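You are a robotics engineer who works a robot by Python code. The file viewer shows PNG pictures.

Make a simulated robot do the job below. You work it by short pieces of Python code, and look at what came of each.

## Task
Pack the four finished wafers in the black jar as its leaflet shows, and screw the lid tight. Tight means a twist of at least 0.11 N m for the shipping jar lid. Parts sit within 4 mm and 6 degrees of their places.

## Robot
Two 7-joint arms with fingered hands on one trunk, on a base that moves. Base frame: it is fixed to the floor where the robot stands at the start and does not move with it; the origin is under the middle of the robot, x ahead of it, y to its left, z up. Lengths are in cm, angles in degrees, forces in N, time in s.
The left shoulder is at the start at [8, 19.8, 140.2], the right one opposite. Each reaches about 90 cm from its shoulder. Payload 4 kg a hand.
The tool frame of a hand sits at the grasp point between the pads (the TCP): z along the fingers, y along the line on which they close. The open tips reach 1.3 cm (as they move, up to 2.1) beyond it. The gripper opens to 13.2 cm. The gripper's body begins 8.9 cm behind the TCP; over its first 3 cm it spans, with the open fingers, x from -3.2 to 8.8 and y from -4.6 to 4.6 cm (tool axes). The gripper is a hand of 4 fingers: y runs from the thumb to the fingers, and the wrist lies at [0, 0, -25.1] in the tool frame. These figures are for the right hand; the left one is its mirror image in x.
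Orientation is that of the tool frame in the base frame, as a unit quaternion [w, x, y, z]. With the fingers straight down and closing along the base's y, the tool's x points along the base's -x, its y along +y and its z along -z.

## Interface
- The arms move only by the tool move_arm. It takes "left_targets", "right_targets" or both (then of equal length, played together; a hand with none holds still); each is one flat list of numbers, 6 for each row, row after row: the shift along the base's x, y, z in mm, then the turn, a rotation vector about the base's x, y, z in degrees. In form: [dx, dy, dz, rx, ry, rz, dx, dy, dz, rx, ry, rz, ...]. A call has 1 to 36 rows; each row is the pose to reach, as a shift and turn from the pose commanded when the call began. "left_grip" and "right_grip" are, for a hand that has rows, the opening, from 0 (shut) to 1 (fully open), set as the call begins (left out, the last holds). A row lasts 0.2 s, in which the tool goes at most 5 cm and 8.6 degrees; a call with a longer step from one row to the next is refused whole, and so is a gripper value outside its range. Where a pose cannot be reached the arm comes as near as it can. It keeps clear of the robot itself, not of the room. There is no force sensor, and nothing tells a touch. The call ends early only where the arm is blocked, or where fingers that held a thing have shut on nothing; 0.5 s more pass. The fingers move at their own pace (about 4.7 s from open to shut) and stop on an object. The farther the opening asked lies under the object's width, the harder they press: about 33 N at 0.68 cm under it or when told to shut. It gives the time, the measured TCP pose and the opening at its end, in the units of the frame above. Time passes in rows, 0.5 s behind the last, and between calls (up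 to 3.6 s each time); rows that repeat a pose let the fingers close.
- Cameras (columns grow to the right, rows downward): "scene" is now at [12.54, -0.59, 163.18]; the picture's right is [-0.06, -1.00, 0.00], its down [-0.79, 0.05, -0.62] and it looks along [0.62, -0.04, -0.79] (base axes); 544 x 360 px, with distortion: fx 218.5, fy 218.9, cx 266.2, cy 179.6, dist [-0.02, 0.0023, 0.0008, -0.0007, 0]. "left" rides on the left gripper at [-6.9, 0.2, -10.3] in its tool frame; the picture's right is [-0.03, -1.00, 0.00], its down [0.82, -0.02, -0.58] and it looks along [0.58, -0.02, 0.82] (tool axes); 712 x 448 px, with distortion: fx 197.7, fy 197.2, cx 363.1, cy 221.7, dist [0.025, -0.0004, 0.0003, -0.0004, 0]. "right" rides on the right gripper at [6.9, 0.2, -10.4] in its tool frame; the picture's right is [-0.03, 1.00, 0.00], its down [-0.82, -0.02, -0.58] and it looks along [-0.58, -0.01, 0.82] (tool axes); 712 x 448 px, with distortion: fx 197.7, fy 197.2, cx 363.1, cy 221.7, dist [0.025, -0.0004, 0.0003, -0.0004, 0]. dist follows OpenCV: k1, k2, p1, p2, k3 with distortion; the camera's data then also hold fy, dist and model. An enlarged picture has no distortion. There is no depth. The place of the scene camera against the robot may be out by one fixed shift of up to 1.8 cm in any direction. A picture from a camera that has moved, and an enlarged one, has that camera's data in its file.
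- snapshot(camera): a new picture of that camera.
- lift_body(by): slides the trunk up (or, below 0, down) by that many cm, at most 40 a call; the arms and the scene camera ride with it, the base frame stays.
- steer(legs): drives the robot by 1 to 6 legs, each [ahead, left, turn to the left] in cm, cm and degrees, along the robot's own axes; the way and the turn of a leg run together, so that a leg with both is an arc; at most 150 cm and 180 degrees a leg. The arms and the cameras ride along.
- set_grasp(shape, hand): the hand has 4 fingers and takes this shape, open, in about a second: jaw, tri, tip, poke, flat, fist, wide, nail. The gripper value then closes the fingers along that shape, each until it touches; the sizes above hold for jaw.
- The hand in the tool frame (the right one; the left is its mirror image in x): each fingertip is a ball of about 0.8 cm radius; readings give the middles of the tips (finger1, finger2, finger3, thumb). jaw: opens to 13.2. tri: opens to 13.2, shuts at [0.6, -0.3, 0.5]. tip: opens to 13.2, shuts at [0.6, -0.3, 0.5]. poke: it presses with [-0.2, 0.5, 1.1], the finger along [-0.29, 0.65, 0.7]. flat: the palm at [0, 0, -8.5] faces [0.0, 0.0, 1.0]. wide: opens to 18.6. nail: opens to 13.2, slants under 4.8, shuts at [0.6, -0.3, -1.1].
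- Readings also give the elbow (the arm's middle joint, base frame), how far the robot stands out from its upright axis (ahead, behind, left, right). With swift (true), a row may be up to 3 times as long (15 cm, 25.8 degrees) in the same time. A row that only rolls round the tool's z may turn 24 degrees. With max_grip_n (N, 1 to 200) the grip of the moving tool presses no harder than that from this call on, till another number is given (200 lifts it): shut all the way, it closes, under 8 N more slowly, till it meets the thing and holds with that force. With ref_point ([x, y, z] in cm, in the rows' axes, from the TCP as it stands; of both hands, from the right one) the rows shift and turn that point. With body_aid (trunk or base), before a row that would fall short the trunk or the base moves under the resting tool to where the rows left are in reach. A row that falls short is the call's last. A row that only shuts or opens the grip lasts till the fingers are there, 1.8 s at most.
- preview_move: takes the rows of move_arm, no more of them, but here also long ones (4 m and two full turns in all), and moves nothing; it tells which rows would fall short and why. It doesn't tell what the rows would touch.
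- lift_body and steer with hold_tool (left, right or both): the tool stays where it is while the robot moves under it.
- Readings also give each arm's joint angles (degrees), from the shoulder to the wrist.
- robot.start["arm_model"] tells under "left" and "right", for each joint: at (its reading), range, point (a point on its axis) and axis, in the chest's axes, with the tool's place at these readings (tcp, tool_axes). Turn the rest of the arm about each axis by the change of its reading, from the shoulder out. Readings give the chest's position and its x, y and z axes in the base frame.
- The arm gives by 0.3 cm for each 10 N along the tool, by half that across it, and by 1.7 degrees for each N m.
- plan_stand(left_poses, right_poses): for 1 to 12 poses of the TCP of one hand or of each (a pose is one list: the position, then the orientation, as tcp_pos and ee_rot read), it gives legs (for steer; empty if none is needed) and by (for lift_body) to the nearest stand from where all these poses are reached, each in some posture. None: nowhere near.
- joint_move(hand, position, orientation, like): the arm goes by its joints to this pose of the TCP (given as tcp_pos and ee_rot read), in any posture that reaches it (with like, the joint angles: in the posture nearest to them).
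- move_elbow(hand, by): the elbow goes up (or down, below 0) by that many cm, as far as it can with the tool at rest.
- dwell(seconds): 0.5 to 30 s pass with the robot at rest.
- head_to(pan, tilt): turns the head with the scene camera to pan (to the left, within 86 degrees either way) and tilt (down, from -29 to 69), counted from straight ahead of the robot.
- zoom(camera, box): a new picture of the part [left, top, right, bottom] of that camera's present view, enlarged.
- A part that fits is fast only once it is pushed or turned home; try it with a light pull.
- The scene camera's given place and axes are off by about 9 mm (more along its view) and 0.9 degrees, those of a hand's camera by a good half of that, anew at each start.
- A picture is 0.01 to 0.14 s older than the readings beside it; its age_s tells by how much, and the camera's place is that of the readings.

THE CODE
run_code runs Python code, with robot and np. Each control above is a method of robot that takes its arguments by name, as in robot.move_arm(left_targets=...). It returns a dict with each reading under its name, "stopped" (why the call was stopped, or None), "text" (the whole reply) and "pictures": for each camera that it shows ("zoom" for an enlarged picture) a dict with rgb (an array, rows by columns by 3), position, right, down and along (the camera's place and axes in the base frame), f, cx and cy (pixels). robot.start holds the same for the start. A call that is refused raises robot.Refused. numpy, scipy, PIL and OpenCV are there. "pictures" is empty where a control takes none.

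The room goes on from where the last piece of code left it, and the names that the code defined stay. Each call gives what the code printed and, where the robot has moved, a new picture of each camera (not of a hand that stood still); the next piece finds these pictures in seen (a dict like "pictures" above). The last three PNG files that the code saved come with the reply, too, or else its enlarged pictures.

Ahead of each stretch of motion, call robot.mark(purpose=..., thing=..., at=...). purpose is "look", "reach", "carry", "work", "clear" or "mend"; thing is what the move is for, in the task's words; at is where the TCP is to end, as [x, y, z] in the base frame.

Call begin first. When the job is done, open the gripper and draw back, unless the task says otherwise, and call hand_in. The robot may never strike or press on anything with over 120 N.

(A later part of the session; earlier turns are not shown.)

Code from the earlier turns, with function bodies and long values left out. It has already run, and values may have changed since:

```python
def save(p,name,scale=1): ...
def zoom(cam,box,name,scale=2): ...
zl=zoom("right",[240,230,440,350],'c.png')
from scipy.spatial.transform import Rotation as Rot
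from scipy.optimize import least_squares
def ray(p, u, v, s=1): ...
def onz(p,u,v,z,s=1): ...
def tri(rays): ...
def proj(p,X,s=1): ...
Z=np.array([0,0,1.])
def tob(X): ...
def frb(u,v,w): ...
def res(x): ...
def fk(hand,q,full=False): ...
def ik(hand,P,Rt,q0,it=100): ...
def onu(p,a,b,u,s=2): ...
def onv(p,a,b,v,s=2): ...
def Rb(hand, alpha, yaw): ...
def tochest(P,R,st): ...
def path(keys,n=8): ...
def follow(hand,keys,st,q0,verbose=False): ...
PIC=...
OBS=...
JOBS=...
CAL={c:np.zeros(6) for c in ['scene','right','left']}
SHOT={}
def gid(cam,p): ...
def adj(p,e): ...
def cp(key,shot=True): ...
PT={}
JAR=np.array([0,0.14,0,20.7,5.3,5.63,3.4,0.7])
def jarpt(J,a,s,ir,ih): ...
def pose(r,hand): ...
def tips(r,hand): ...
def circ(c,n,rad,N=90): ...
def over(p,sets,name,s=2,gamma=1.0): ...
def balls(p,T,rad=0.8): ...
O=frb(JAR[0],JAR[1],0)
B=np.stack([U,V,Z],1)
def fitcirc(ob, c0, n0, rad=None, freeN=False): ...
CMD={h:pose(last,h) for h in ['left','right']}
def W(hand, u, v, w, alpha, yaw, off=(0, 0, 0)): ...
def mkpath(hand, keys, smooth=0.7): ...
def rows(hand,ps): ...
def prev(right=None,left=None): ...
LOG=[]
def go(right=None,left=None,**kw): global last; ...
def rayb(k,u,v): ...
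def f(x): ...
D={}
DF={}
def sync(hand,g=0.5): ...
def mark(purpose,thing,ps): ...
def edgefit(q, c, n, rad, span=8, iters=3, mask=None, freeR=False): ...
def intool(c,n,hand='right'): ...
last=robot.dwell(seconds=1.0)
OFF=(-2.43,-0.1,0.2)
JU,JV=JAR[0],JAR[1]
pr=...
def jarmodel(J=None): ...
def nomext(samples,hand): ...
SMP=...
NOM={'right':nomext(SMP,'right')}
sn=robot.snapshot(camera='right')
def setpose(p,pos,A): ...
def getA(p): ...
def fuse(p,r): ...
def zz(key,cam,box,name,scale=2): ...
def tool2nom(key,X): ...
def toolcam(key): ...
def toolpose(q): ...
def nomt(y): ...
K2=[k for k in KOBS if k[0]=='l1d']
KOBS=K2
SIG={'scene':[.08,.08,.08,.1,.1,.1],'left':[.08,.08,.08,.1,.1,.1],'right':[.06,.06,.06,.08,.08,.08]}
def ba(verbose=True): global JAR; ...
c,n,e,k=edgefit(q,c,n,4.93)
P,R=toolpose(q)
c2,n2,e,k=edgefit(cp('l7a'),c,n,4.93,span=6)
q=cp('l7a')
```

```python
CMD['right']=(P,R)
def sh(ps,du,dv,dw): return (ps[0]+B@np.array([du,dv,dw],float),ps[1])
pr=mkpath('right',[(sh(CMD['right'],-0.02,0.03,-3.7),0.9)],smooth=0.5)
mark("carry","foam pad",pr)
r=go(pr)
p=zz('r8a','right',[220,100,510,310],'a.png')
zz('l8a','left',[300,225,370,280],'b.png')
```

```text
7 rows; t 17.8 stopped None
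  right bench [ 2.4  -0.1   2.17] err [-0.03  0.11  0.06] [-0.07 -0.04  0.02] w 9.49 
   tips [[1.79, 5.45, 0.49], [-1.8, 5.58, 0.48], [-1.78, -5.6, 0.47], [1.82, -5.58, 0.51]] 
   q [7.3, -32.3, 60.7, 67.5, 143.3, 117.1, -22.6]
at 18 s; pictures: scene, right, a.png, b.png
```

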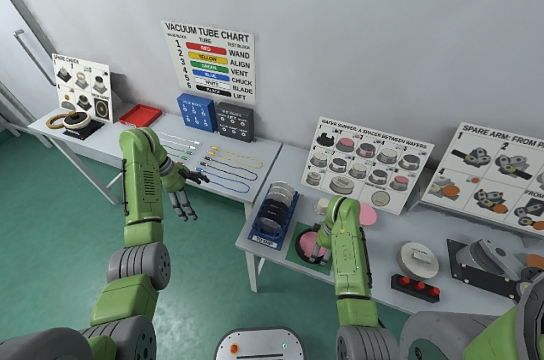

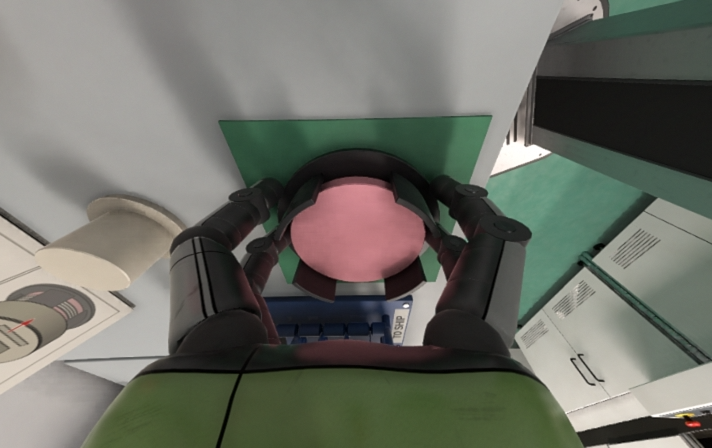

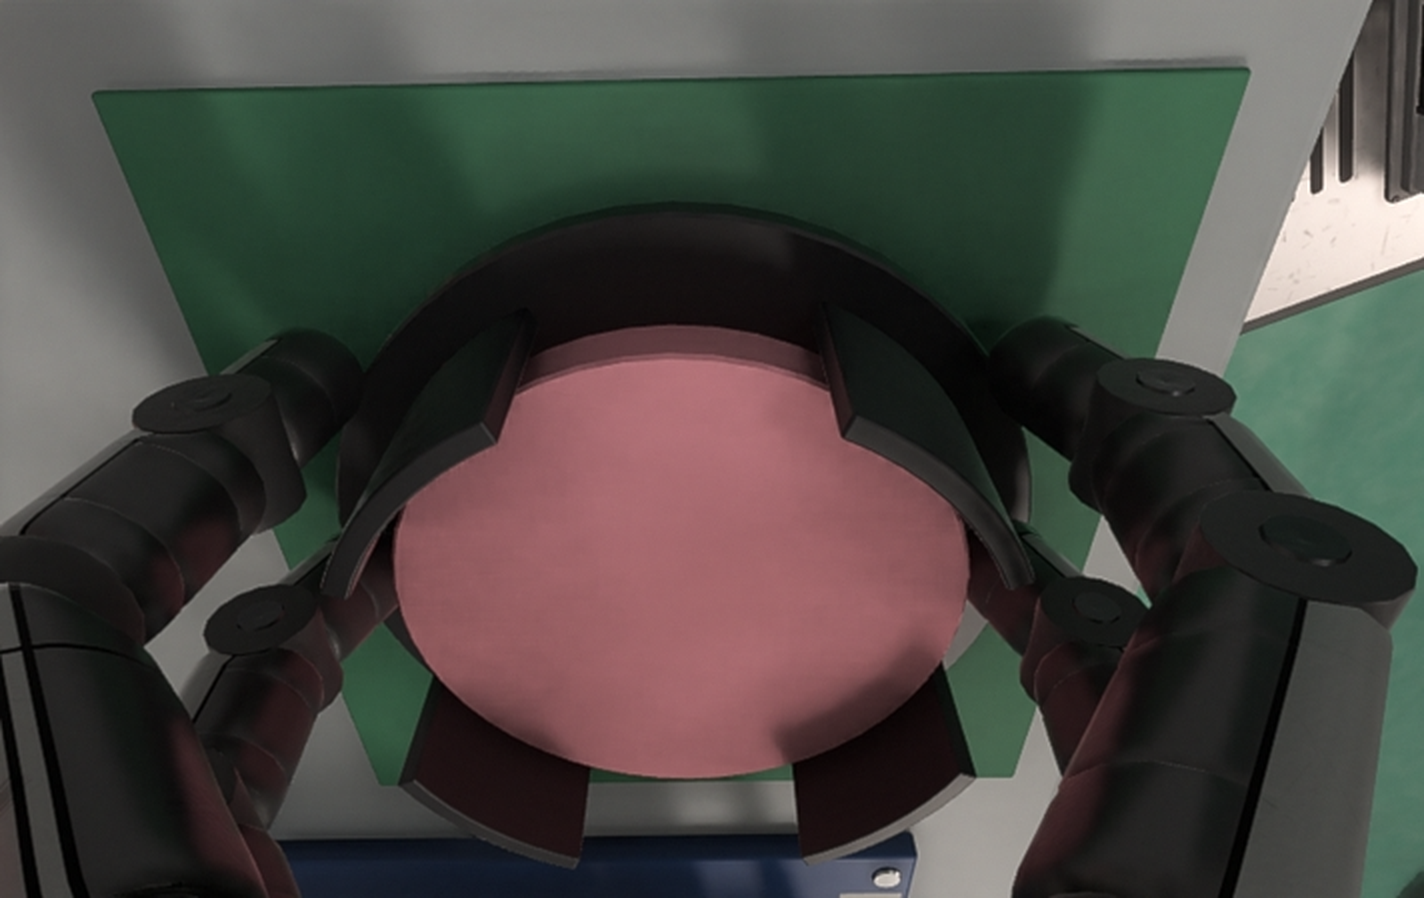

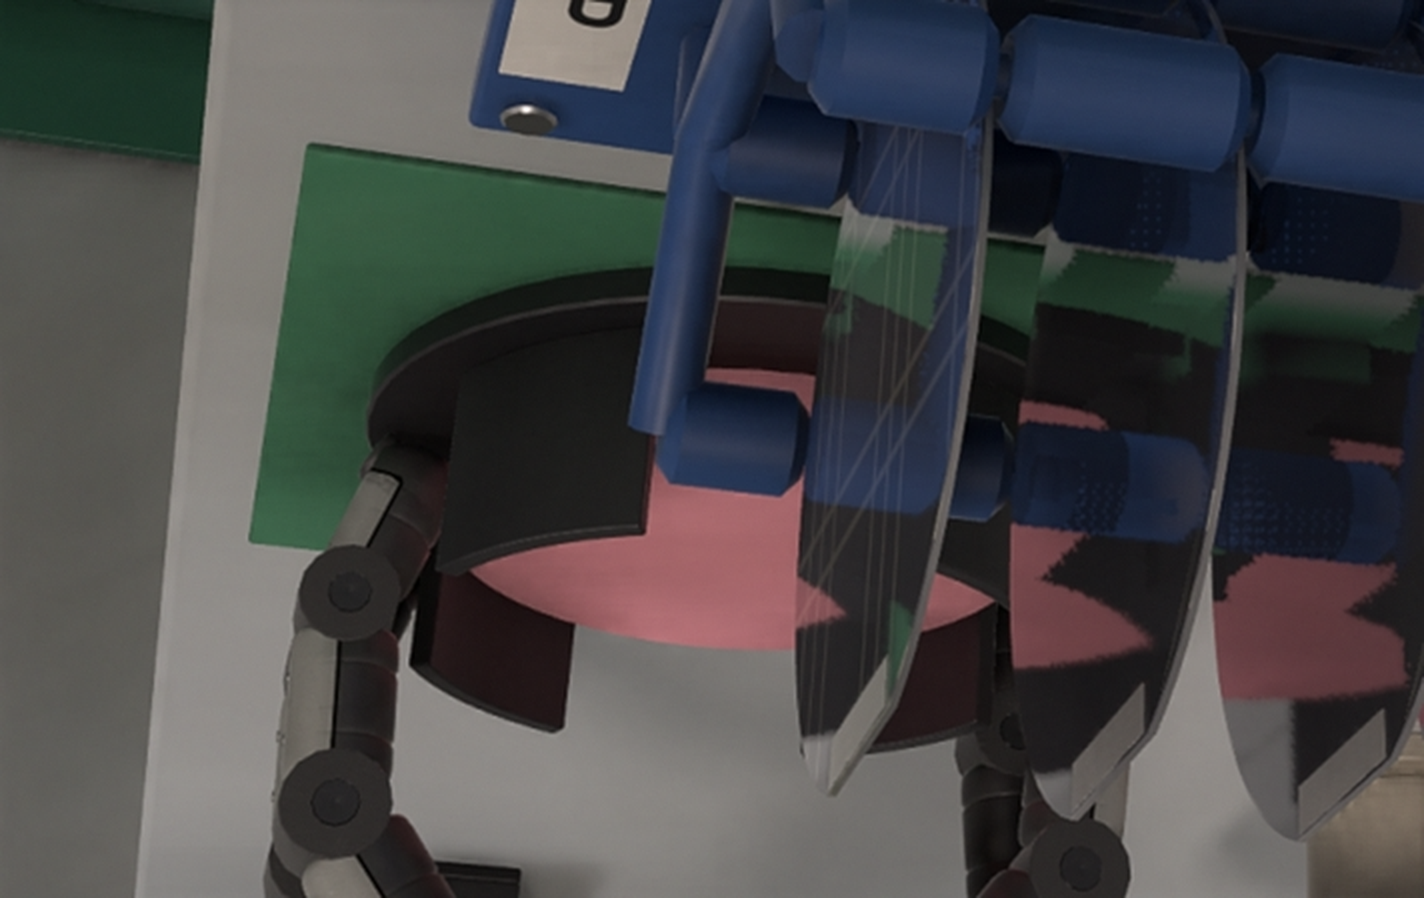

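```python
OBS['r8a']=dict(Mfr=(92,93),Mnr=(1251,68),Mnl=(1013,777),Mfl=(380,785),Snr=(886,879))
JOBS['r8a']=[(45,-1,1,1,483,423),(45,-1,0,1,496,443),(45,1,1,1,322,593),(45,1,0,1,344,597),(-45,1,1,1,855,417),(-45,1,0,1,843,438),(-45,-1,1,1,1033,582),(-45,-1,0,1,1012,587),(135,-1,0,1,413,780),(135,-1,1,1,399,784),(135,1,0,1,580,858),(135,1,1,1,576,868),(-135,-1,0,1,803,855),(-135,-1,1,1,808,865),(-135,1,0,1,962,772),(-135,1,1,1,976,776)]
OBS['l8a']=dict(Mnl=(308,146),Mnr=(250,541),Lnr=(499,74),Lfr=(624,92),Snr=(529,122))
ba(False)
P,R=toolpose(cp('r8a')); print(tob(P),tob(CMD['right'][0]))
for w in [(348,592),(334,803),(365,895)]:
    o,d=ray(cp('l8a'),*w,2); o=R.T@(o-P); d=R.T@d; print(o+d*(-2.7-o[0])/d[0])
for i in D: DF[i]=fitcirc(D[i],(-17,-1.2+2.8*(i-1),6.5),(0,1,0),None,True); print(i,DF[i])
s=least_squares(f,[-17,5.3,5.2,0.7]) if False else None
def handballs(y):
    k2=y+0.8-0.32*(y-5.6); k1=6.3+0.0*(y-5.6); out=[]
    for sx in (1.8,-1.8):
        for sy in (1,-1):
            pts=np.array([[y,0.5,0.8],[k2,-1.6,0.88],[k1,-4.7,1.0],[2.9,-8.7,1.1]])
            for a,b in zip(pts[:-1],pts[1:]):
                for t in np.linspace(0,1,8,endpoint=False): p_=a+(b-a)*t; out.append([sx,sy*p_[0],p_[1],p_[2]])
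    for z in (-9.5,-11,-12.8):
        for x in (-2.5,0,2.5):
            for yy in np.linspace(-3.6,3.6,7): out.append([x,yy,z,1.0])
        for x in (-1.2,1.2): out.append([x,-5.2,z,1.0])
    for z in np.arange(-15,-26,-2.): out.append([0,0,z,4.2])
    out+=[[7.3,0,-11.5,2.3],[5,0,-12,1.8]]
    return np.array(out)
def d_disc(X,c,n,rad,th):
    e=X-c; h=e@n; rr=np.linalg.norm(e-np.outer(h,n),axis=1); a=rr-rad; b=np.abs(h)-th/2
    return np.hypot(np.maximum(a,0),np.maximum(b,0))+np.minimum(np.maximum(a,b),0)
def d_seg(X,a,b,rad):
    a=np.array(a);b=np.array(b); t=np.clip((X-a)@(b-a)/((b-a)@(b-a)),0,1); return np.linalg.norm(X-a-np.outer(t,b-a),axis=1)-rad
INRACK=[1,2,3,4,5,6,7]; RC=-17.1
def env(X):
    o={}
    for i in INRACK: o['disc%d'%i]=d_disc(X,DF[i][0],DF[i][2],5.0,0.15 if i<5 else 0.3)
    o['rail']=np.minimum.reduce([d_seg(X,(RC+s*5.22,-2.6,5.5),(RC+s*5.22,17.2,5.5),0.7) for s in (1,-1)])
    o['brace']=np.minimum.reduce([d_seg(X,(RC+s*5.22,v,5.5),(RC+s*2.7,v,2.2),0.5) for s in (1,-1) for v in (-3.3,17.7)])
    e=X[:,:2]-JAR[:2]; an=np.degrees(np.arctan2(e[:,1],e[:,0]))-JAR[2]; da=np.radians(np.maximum(np.abs(an%90-45)-JAR[3],0)); rr=np.linalg.norm(e,axis=1)
    o['post']=np.sqrt((rr*np.sin(da))**2+np.maximum(np.abs(rr*np.cos(da)-5.36)-0.17,0)**2+np.maximum(X[:,2]-4.08,0)**2)
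    o['base']=d_disc(X,np.array([JAR[0],JAR[1],0.4]),Z,6.4,0.76); o['table']=np.hypot(X[:,2],np.minimum(X[:,1]+9.3,0))
    o['stands']=np.minimum(d_disc(X,np.array([14.9,17.4,2.7]),Z,5,5.4),d_disc(X,np.array([-0.15,17.4,2.2]),Z,3.2,4.4))
    return o
def clear(ps,y,show=1.5,balls_=None,start=True):
    H=handballs(y) if balls_ is None else balls_; best={}
    ps=([CMD['right']] if start else [ps[0]])+list(ps)
    for i in range(1,len(ps)):
        for t in (0.33,0.67,1):
            P=ps[i-1][0]*(1-t)+ps[i][0]*t; R=ps[i-1][1]*(1-t)+ps[i][1]*t
            X=(P+H[:,:3]@R.T-O)@B
            for k,d in env(X).items():
                m=(d-H[:,3]).min()
                if m<best.get(k,(99,))[0]: best[k]=(round(float(m),2),i)
    print('clearance',{k:v for k,v in best.items() if v[0]<show})
GT=(-1.8,0,0.5)
def gpose(i,alpha,dv=0,dw=0,h=0.6):
    c,_,n,_=DF[i]; return W('right',c[0],c[1]-n[2]*h+dv,c[2]+h+dw,alpha,0,GT)
pr=mkpath('right',[(sh(CMD['right'],0,0,5),1.6),(W('right',-4,-4,12,75,-70,GT),3),(W('right',-15.5,-8,9,14,-6,GT),3),(gpose(1,6,-4.5,0.5),2),(gpose(1,6,-1.8,0.2),1.3)])
clear(pr,6.4); prev(pr);
clear([gpose(1,6)],5.6,start=False)
```

```text
scene [ 0.6   0.37 -0.09  0.51  0.11 -1.18] [0.2  0.18 0.13 0.13 0.14 0.1 ]
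right [ 0.3   0.06 -0.89  0.02  0.21 -0.62] [0.03 0.02 0.02 0.08 0.09 0.07]
left [-0.01 -0.05  0.53 -0.43  0.25 -0.11] [0.07 0.08 0.08 0.1  0.09 0.11]
jar [-0.09 -0.19  0.25 20.66  5.19  5.51  3.29  0.77] [0.03 0.03 0.1  0.07 0.01 0.01 0.03 0.05]
[ 2.36 -0.14  2.18] [ 2.43 -0.21  2.11]
[-2.7   6.3  -1.51]
[-2.7   6.05 -4.89]
[-2.7   5.38 -6.25]
1 (array([-17.06,  -1.2 ,   6.47]), np.float64(5.023185992610258), array([ 0.  ,  1.  , -0.02]), np.float64(1.8635948319287008))
2 (array([-17.12,   1.65,   6.49]), np.float64(4.99844635226485), array([ 0.  ,  1.  , -0.01]), np.float64(1.1437925134897156))
3 (array([-17.11,   4.43,   6.51]), np.float64(5.006167279027905), array([-0.  ,  1.  , -0.01]), np.float64(1.7275408812994253))
4 (array([-17.16,   7.19,   6.55]), np.float64(4.96609709428086), array([-0.  ,  1.  ,  0.01]), np.float64(1.45742534553029))
5 (array([-17.14,  10.1 ,   6.64]), np.float64(4.943859204399548), array([-0.02,  1.  ,  0.04]), np.float64(2.01784458389384))
6 (array([-17.23,  13.06,   6.63]), np.float64(4.905668793273323), array([-0.05,  1.  ,  0.07]), np.float64(2.5810569056200827))
7 (array([-17.21,  15.84,   6.58]), np.float64(4.922043300631332), array([-0.04,  1.  ,  0.06]), np.float64(2.8597274774502726))
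clearance {'disc1': (0.31, 13), 'rail': (0.64, 24), 'brace': (0.83, 24), 'post': (1.25, 3), 'base': (0.13, 1), 'table': (0.74, 1)}
24 rows: every row is in reach
right fingertips at the last pose, as now bent (base frame): [[77.3, 12.1, 96.0], [76.9, 12.2, 92.4], [81.4, 22.5, 92.4], [81.7, 22.2, 95.9]]
clearance {'disc1': (-0.17, 1), 'rail': (0.11, 1), 'brace': (0.69, 1)}
at 18 s; pictures: scene
```

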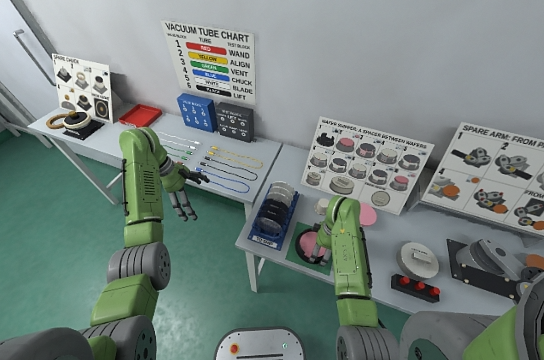

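```python
CMD['right']=((P+CMD['right'][0])/2,CMD['right'][1])
def gpose(i,alpha,dv=0,dw=0,h=0.72):
    c,_,n,_=DF[i]; return W('right',c[0],c[1]-n[2]*h+dv,c[2]+h+dw,alpha,0,GT)
pr=mkpath('right',[(sh(CMD['right'],0,0,5),1.6),(W('right',-1,-6,11,75,-70,GT),3,8.4),(W('right',-15,-10,9,14,-6,GT),3,8.4),(gpose(1,6,-4.5,0.5),2.5),(gpose(1,6,-1.8,0.2),1.5)])
clear(pr,6.4,3)
mark("clear","foam pad",[sh(CMD['right'],0,0,5)])
r=go([CMD['right']],right_grip=0.86)
p=zz('r9a','right',[220,100,510,310],'a.png')
```

```text
clearance {'disc1': (1.46, 24), 'rail': (0.74, 24), 'brace': (0.93, 24), 'post': (1.3, 3), 'base': (0.16, 1), 'table': (0.78, 1)}
1 rows; t 18.8 stopped None
  right bench [ 2.41 -0.11  2.19] err [0.01 0.06 0.05] [-0.07 -0.04  0.02] w 11.22 
   tips [[1.79, 6.53, 0.64], [-1.85, 6.51, 0.47], [-1.81, -6.48, 0.46], [1.81, -6.51, 0.48]] 
   q [7.3, -32.3, 60.7, 67.5, 143.3, 117.1, -22.6]
at 19 s; pictures: scene, right, a.png
```

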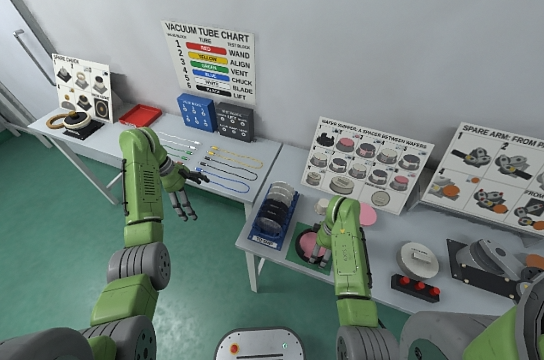

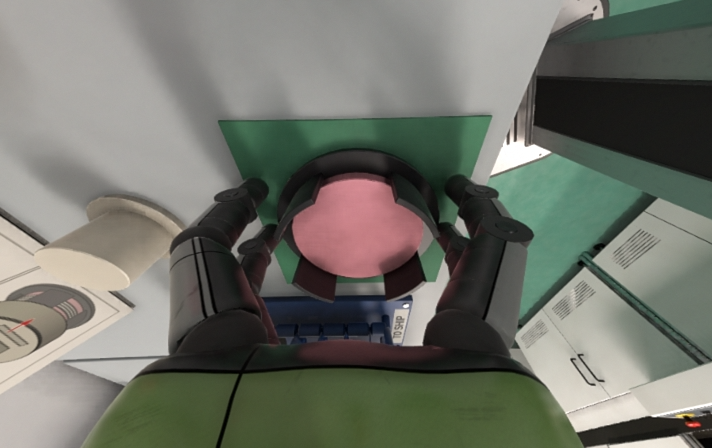

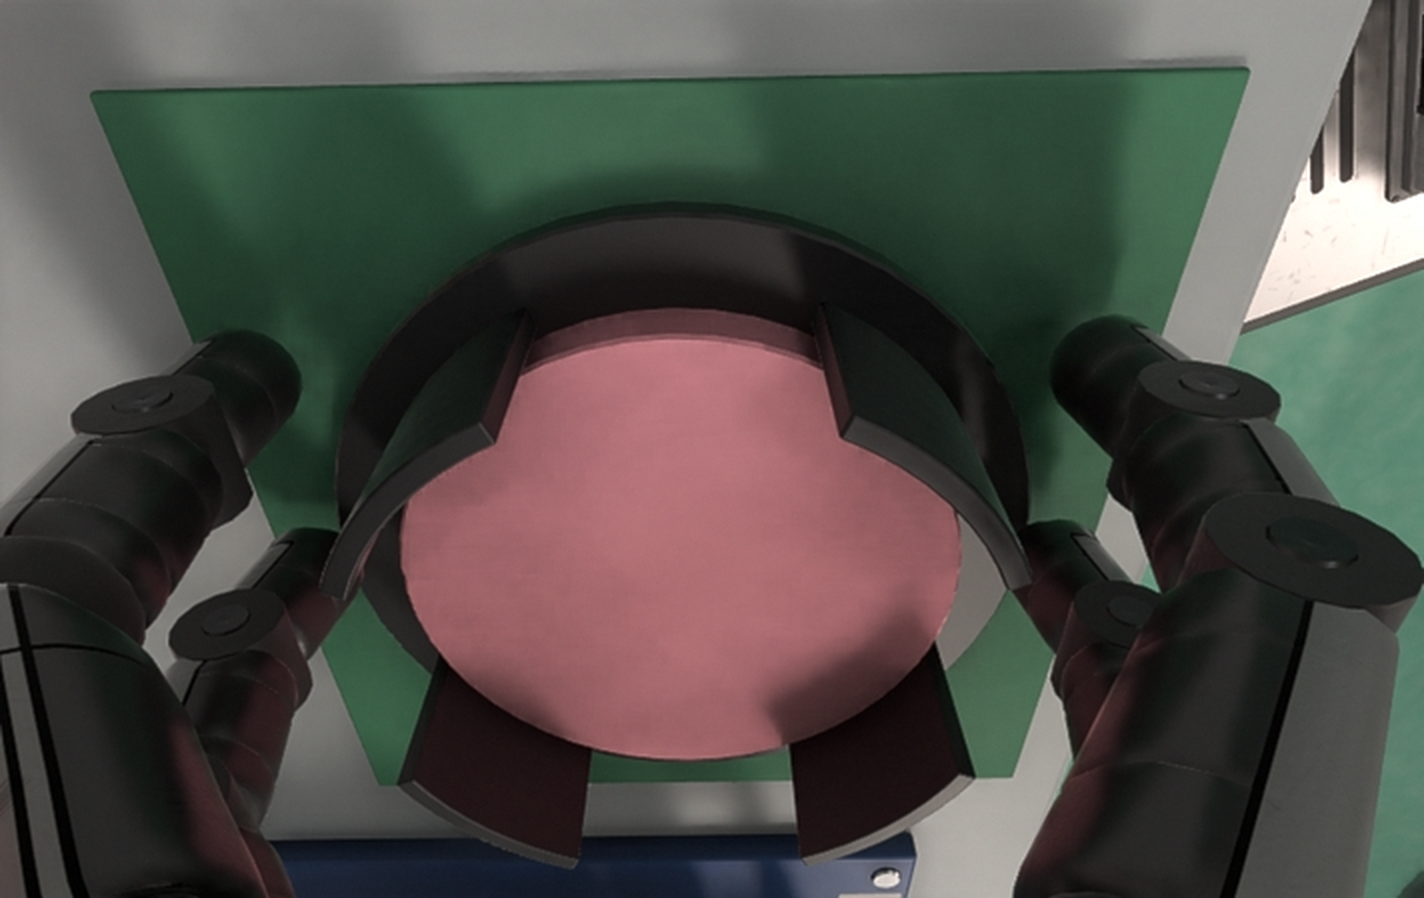

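```python
q=adj(PIC['r9a'][1],CAL['right']+SHOT[gid(*PIC['r8a'])])
c,n,e,k=edgefit(q,frb(JAR[0],JAR[1],1.65),Z,4.93,span=4); print('foam',tob(c),B.T@n,e)
mark("reach","wafer",[gpose(1,6)])
r=go(pr)
def pnp(key,o,jo=None,rep=True):
    cam,p=PIC[key]
    def f(e):
        q=adj(p,CAL[cam]+e); r=list(e/SIG[cam])
        if o: r+=list(((proj(q,[PT[n] for n in o],2)-np.array(list(o.values())))/1.5).ravel())
        if jo: r+=list(((proj(q,[jarpt(JAR,*b[:4]) for b in jo],2)-np.array([b[4:] for b in jo]))/2.5).ravel())
        return r
    s=least_squares(f,np.zeros(6),loss='soft_l1',f_scale=2); SHOT[gid(cam,p)]=s.x
    if rep: print('pnp',s.x,'max res',np.abs(s.fun[6:]).max().round(1))
    return cp(key)
def discpts(i): return circ(frb(*DF[i][0]),B@DF[i][2],5.0 if i<5 else 4.95)
p=zz('r10a','right',[220,90,510,310],'a.png'); q=cp('r10a',False)
over(q,[discpts(1),[PT[k] for k in PT]],'a.png',gamma=0.7)
zz('l10a','left',[300,215,390,290],'b.png')
```

```text
foam [-0.1  -0.14  1.68] [-0. -0.  1.] 0.21969677555286998
24 rows; t 24.5 stopped None
  right bench [-17.09  -3.19   9.35] err [-0.04  0.1   0.11] [-0.17 -0.19  0.22] w 11.22 
   tips [[1.79, 6.53, 0.64], [-1.85, 6.51, 0.47], [-1.81, -6.48, 0.46], [1.81, -6.51, 0.48]] 
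   q [-59.7, -26.9, 53.7, 40.8, 63.2, 97.9, -8.2]
at 25 s; pictures: scene, right, a.png, b.png
```

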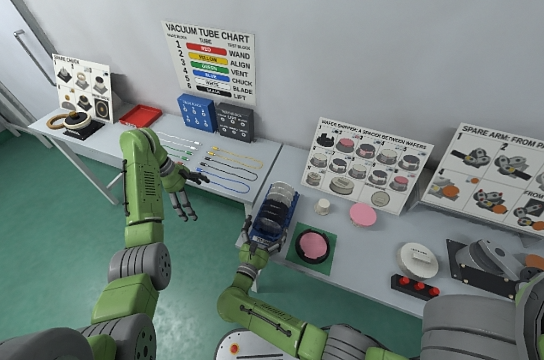

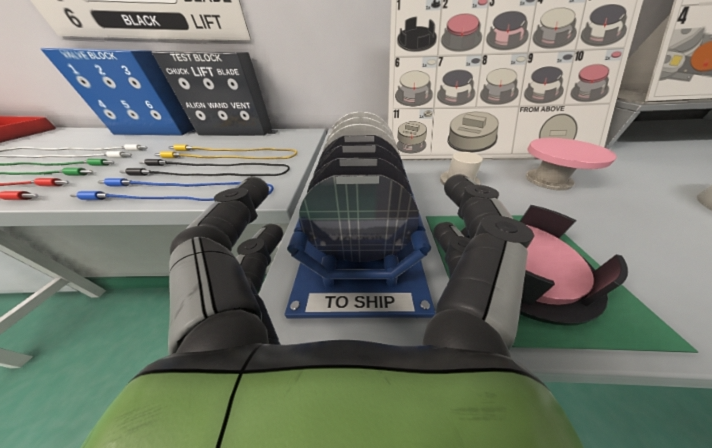

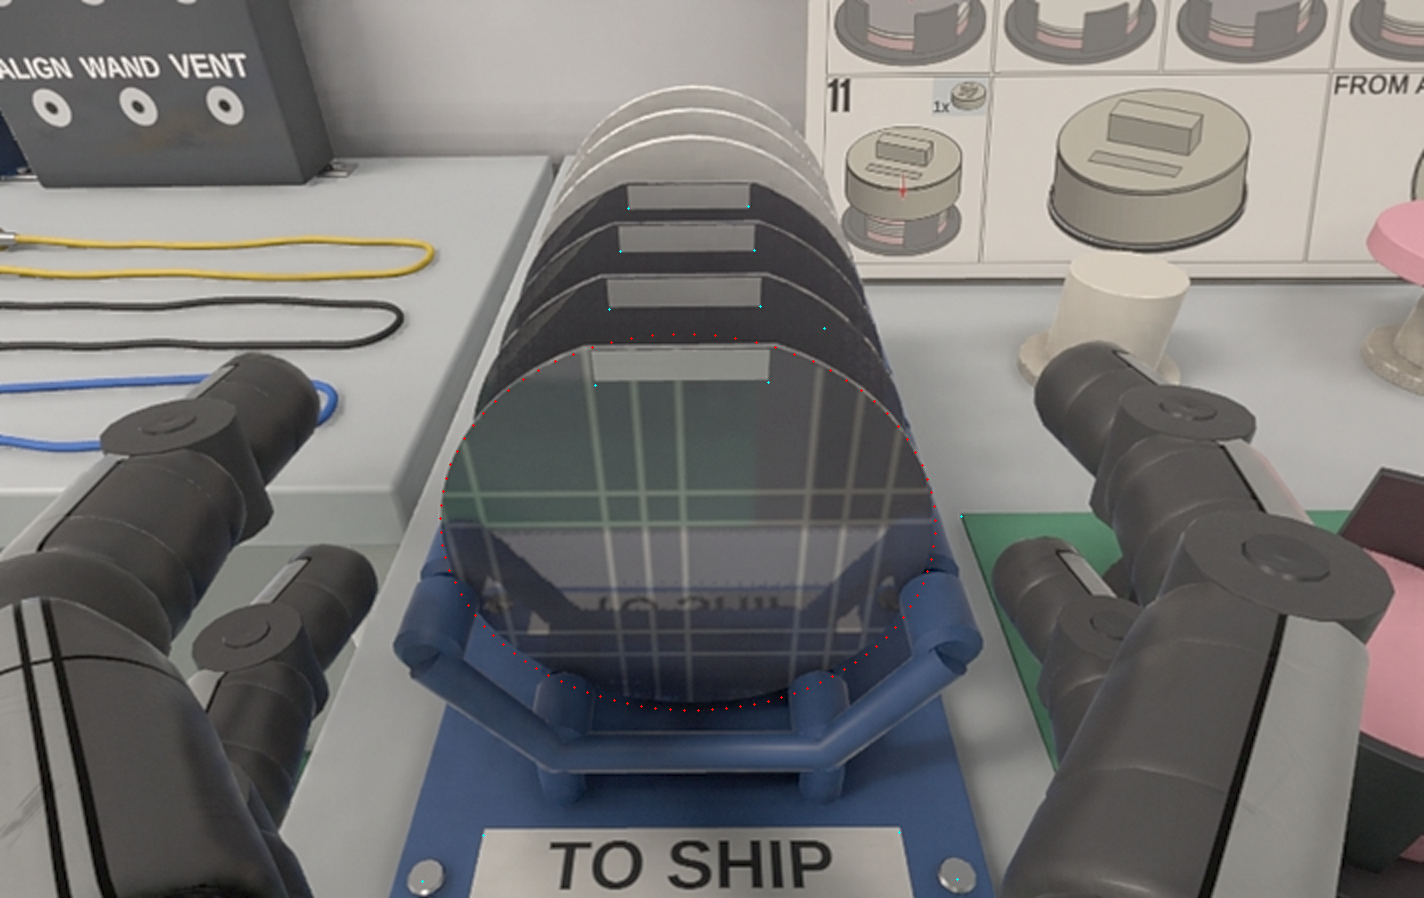

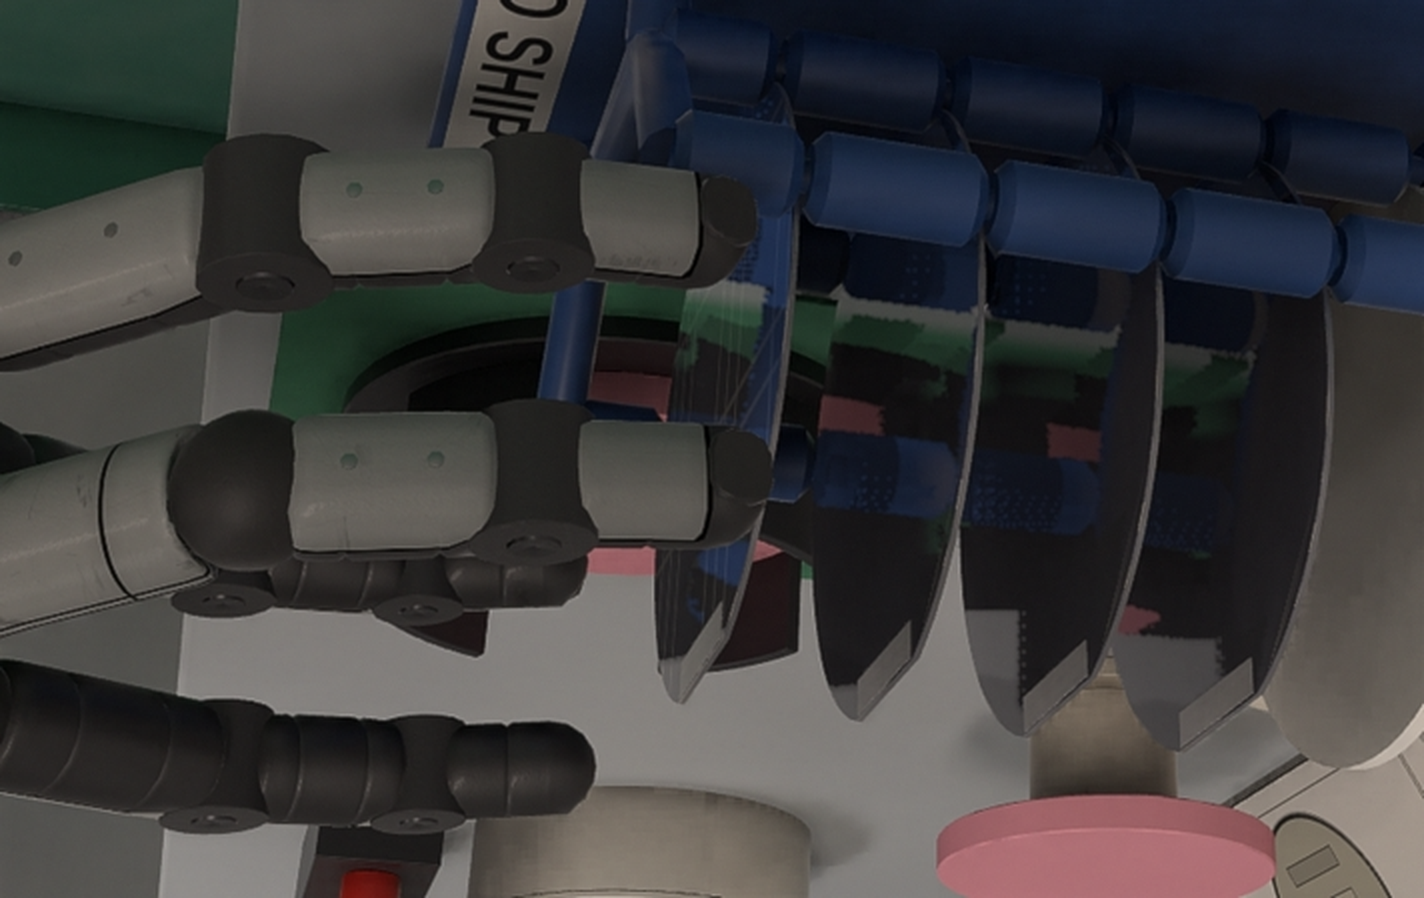

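```python
OBS['r10a']=dict(W1l=(594,381),W1r=(769,378),W2l=(609,307),W2r=(761,304),W3l=(620,252),W3r=(754,250),W4l=(629,209),W4r=(749,207),Lfl=(484,829),Lfr=(901,828),Snl=(426,877),Snr=(958,875),Mfl=(961,514))
ba(False); print([ (n,tob(PT[n])) for n in PT if n[0]=='W'])
q=cp('r10a'); P,R=toolpose(q); print('tool',tob(P),'cmd',tob(CMD['right'][0]),'tips',tob(P+R@GT),B.T@Rot.from_matrix(R@CMD['right'][1].T).as_rotvec(degrees=True))
D[1].append(('r10a',[(441,510),(935,505),(500,392),(870,390),(690,703),(520,657),(870,650)]))
D[2].append(('r10a',[(540,310),(830,303)])); D[3].append(('r10a',[(560,250),(812,245)])); D[4].append(('r10a',[(580,203),(800,202)]))
D[5].append(('r10a',[(690,136),(590,175),(790,170)])); D[6].append(('r10a',[(692,108),(605,140),(785,142)])); D[7].append(('r10a',[(695,86),(610,120),(780,120)]))
for i in D: DF[i]=fitcirc(D[i],DF[i][0],(0,1,0),None,True); print(i,DF[i])
zz('r10b','right',[385,0,630,160],'a.png')
```

```text
scene [ 0.54  0.3  -0.06  0.47  0.16 -1.18] [0.18 0.18 0.13 0.12 0.13 0.09]
right [ 0.31  0.07 -0.89  0.06  0.18 -0.61] [0.03 0.02 0.02 0.07 0.08 0.06]
left [ 0.04 -0.04  0.54 -0.42  0.2  -0.15] [0.07 0.08 0.08 0.1  0.09 0.1 ]
jar [-0.09 -0.18  0.22 20.66  5.19  5.51  3.29  0.78] [0.03 0.03 0.1  0.07 0.01 0.01 0.03 0.05]
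[('W1l', array([-18.56,  -1.3 ,  10.65])), ('W1r', array([-15.56,  -1.27,  10.67])), ('W2l', array([-18.58,   1.64,  10.6 ])), ('W2r', array([-15.57,   1.62,  10.66])), ('W3l', array([-18.59,   4.42,  10.63])), ('W3r', array([-15.59,   4.42,  10.64])), ('W4l', array([-18.61,   7.13,  10.62])), ('W4r', array([-15.61,   7.15,  10.64]))]
tool [-17.11  -3.28   9.29] cmd [-17.06  -3.3    9.24] tips [-17.1   -2.97   7.45] [-0.09 -0.17  0.2 ]
1 (array([-17.05,  -1.17,   6.48]), np.float64(5.029956105511844), array([ 0.  ,  1.  , -0.02]), np.float64(1.8711730743291148))
2 (array([-17.09,   1.68,   6.52]), np.float64(4.983045705439786), array([ 0.,  1., -0.]), np.float64(1.3385414246587932))
3 (array([-17.1 ,   4.46,   6.53]), np.float64(5.000487036980975), array([ 0.,  1., -0.]), np.float64(1.639915495094887))
4 (array([-17.14,   7.22,   6.59]), np.float64(4.951815071632618), array([-0.  ,  1.  ,  0.01]), np.float64(1.4820171521897947))
5 (array([-17.12,  10.07,   6.52]), np.float64(4.973825254049466), array([-0.02,  1.  ,  0.01]), np.float64(2.1911493546876146))
6 (array([-17.22,  13.09,   6.6 ]), np.float64(4.9023242733914545), array([-0.05,  1.  ,  0.07]), np.float64(2.548932328298614))
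7 (array([-17.21,  15.87,   6.53]), np.float64(4.916028357618117), array([-0.05,  1.  ,  0.05]), np.float64(2.890472660235499))
at 25 s; pictures: a.png
```

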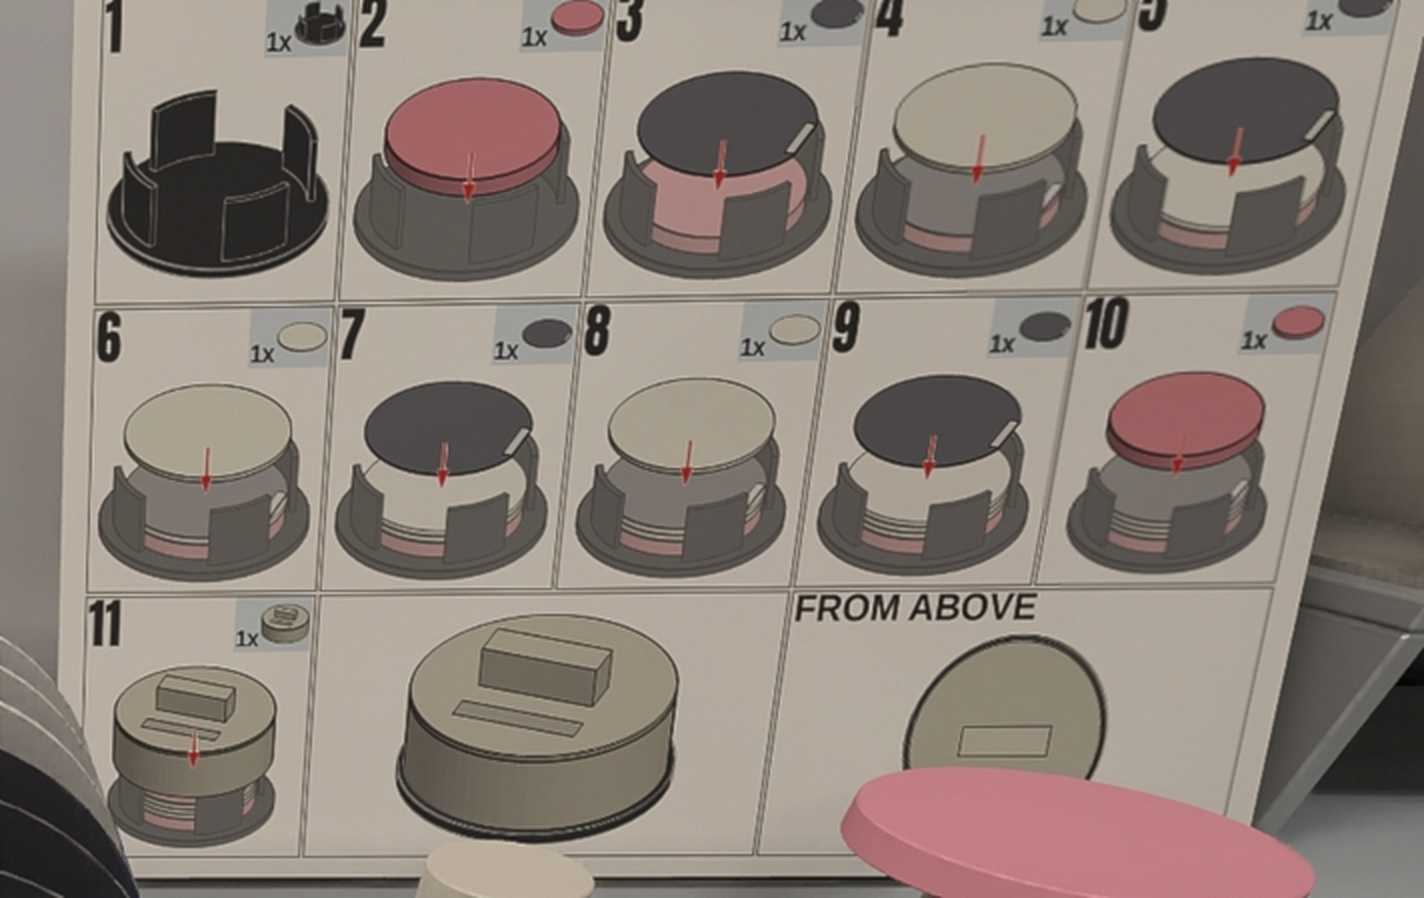

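```python
CMD['right']=(P,R)
pr=mkpath('right',[(gpose(1,6),0.9)],smooth=0.5); clear(pr,6.4)
r=go(pr)
r=go([CMD['right']]*2,right_grip=0.72,max_grip_n=8)
p=zz('r11a','right',[220,90,510,310],'a.png'); q=cp('r11a',False)
over(q,[discpts(1),[PT[k] for k in PT]],'a.png',gamma=0.7)
zz('l11a','left',[300,215,390,290],'b.png')
```

```text
clearance {'disc1': (0.64, 5), 'rail': (0.54, 5), 'brace': (0.98, 1)}
5 rows; t 25.9 stopped None
  right bench [-16.95  -1.45   9.1 ] err [0.11 0.02 0.06] [-0.17 -0.19  0.22] w 11.22 
   tips [[1.79, 6.53, 0.64], [-1.85, 6.51, 0.47], [-1.81, -6.48, 0.46], [1.81, -6.51, 0.48]] 
   q [-56.2, -26.2, 52.8, 40.8, 63.7, 93.6, -6.3]
2 rows; t 27.5 stopped None
  right bench [-16.97  -1.45   9.1 ] err [0.08 0.02 0.06] [-0.01 -0.16  0.22] w 9.33 
   tips [[1.92, 5.41, 0.6], [-1.83, 5.72, 0.51], [-1.77, -5.65, 0.55], [1.78, -5.51, 0.46]] 
   q [-56.2, -26.2, 52.8, 40.8, 63.6, 93.7, -6.3]
at 28 s; pictures: scene, right, a.png, b.png
```

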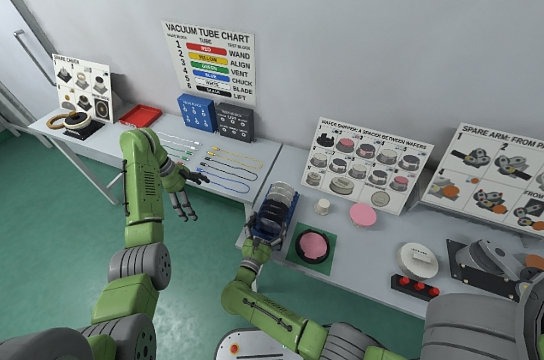

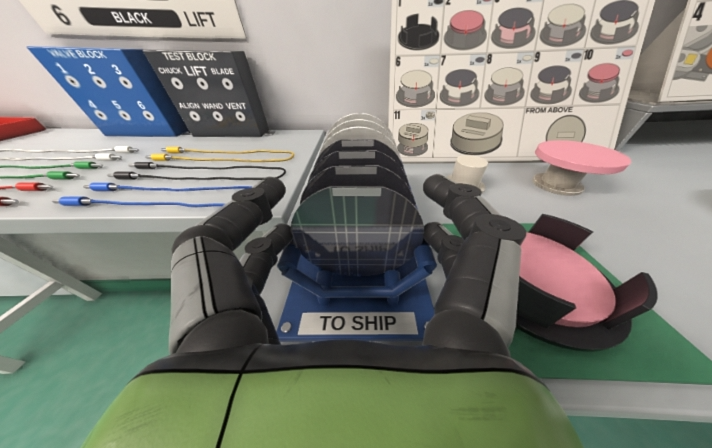

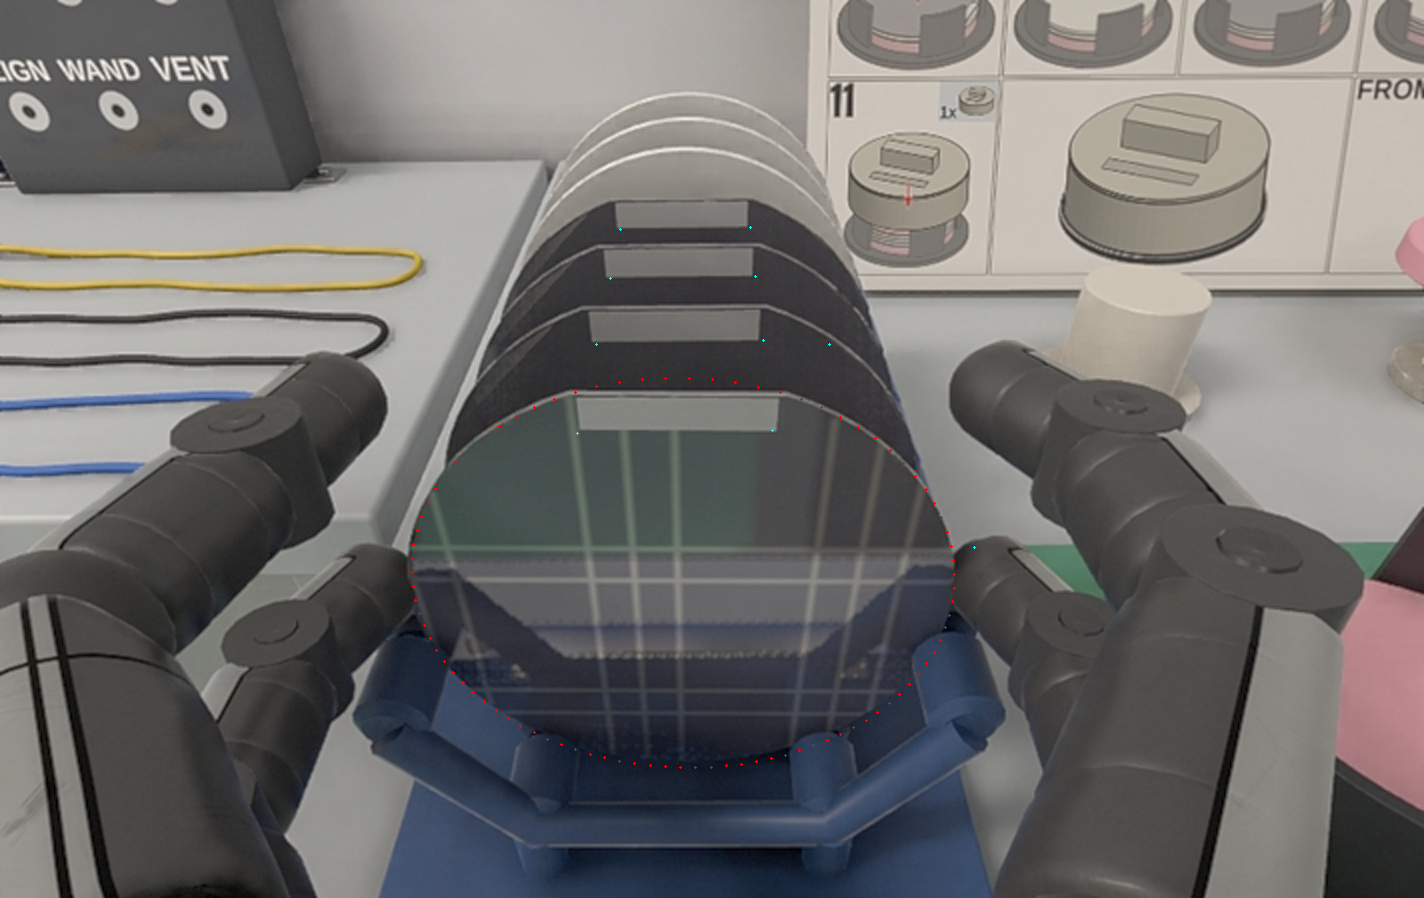

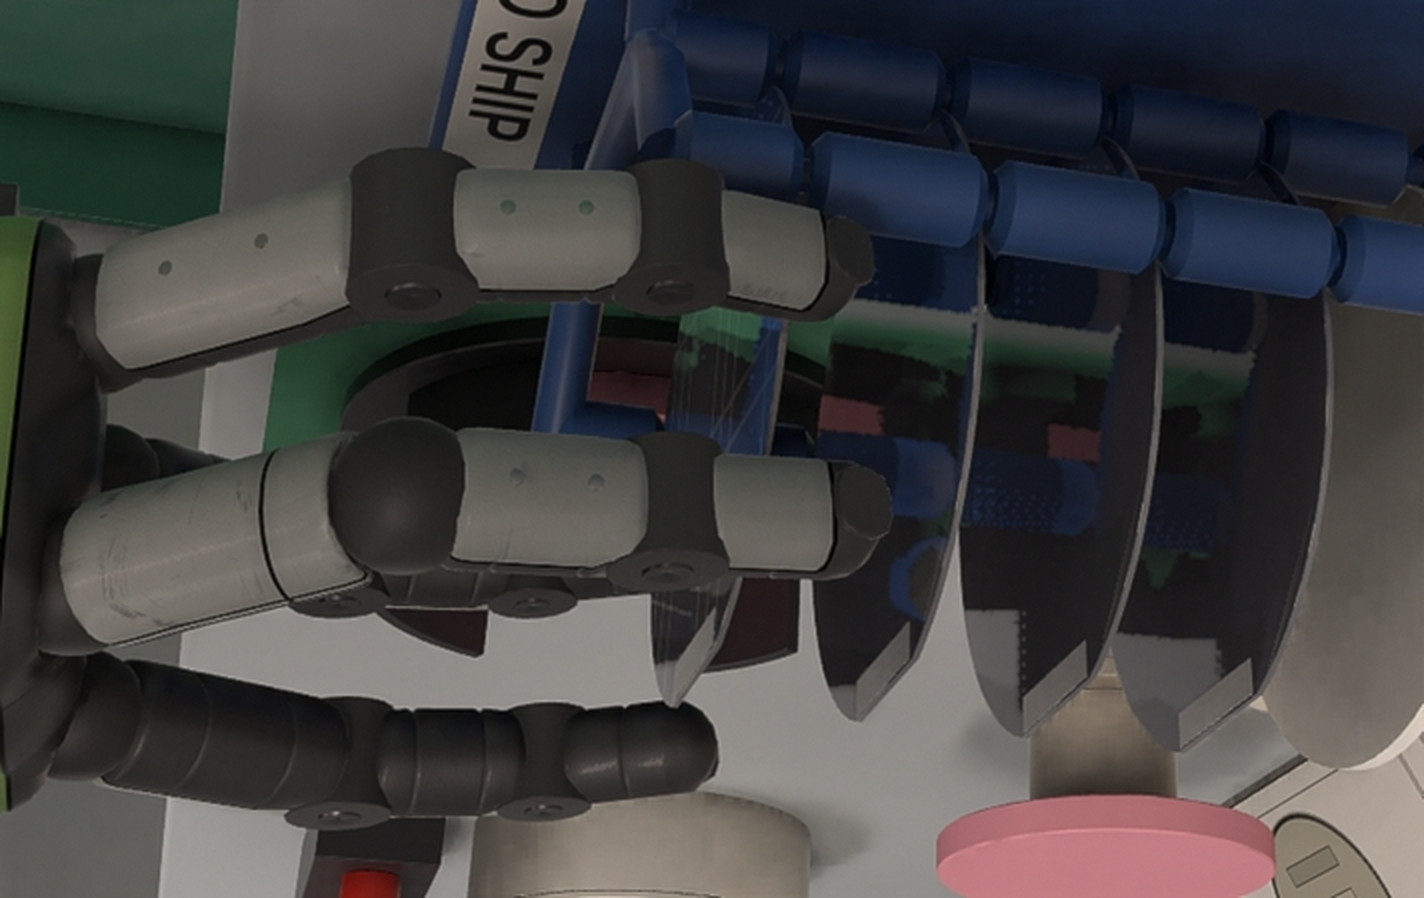

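```python
robot.mark(purpose="carry",thing="wafer",at=[round(float(x),1) for x in W('right',JAR[0],JAR[1],2,96,-90,(-2.5,0,0.55))[0]])
pr=mkpath('right',[(sh(CMD['right'],0,0,3.2),0.9)],smooth=0.5)
r=go(pr)
def held(key,c0,tilt,rad,flat=False,span=8,name='a.png',box=[220,100,510,310]):
    zz(key,'right',box,name); q=toolcam(key); t=np.radians(tilt); n0=np.array([np.sin(t),0,np.cos(t)]); c0=np.array(c0,float)
    m=(lambda X,C: not (abs(X[1])<2.0 and X[0]>c0[0])) if flat else None
    c,n,e,k=edgefit(q,c0,n0,rad,span=span,mask=m)
    print('in tool',c,'tilt',np.degrees([np.arctan2(n[0],n[2]),np.arcsin(n[1])]),'res',round(e,2),k)
    over(q,[circ(c,n,rad)],name,gamma=0.7); return c,n
c,n=held('r12a',(-2.55,0,0.5),6,5.0,True)
zz('l12a','left',[300,215,390,305],'b.png')
```

```text
6 rows; t 29.0 stopped None
  right bench [-16.99  -1.5   12.21] err [ 0.06 -0.03 -0.03] [-0.17 -0.2   0.06] w 9.53 
   tips [[1.77, 5.58, 0.37], [-1.75, 5.59, 0.56], [-1.81, -5.56, 0.46], [1.79, -5.56, 0.48]] 
   q [-56.4, -31.2, 58.1, 45.6, 64.6, 94.1, -11.7]
in tool [-2.75 -0.11  0.52] tilt [6.68 2.22] res 0.47 97
at 29 s; pictures: scene, right, a.png, b.png
```

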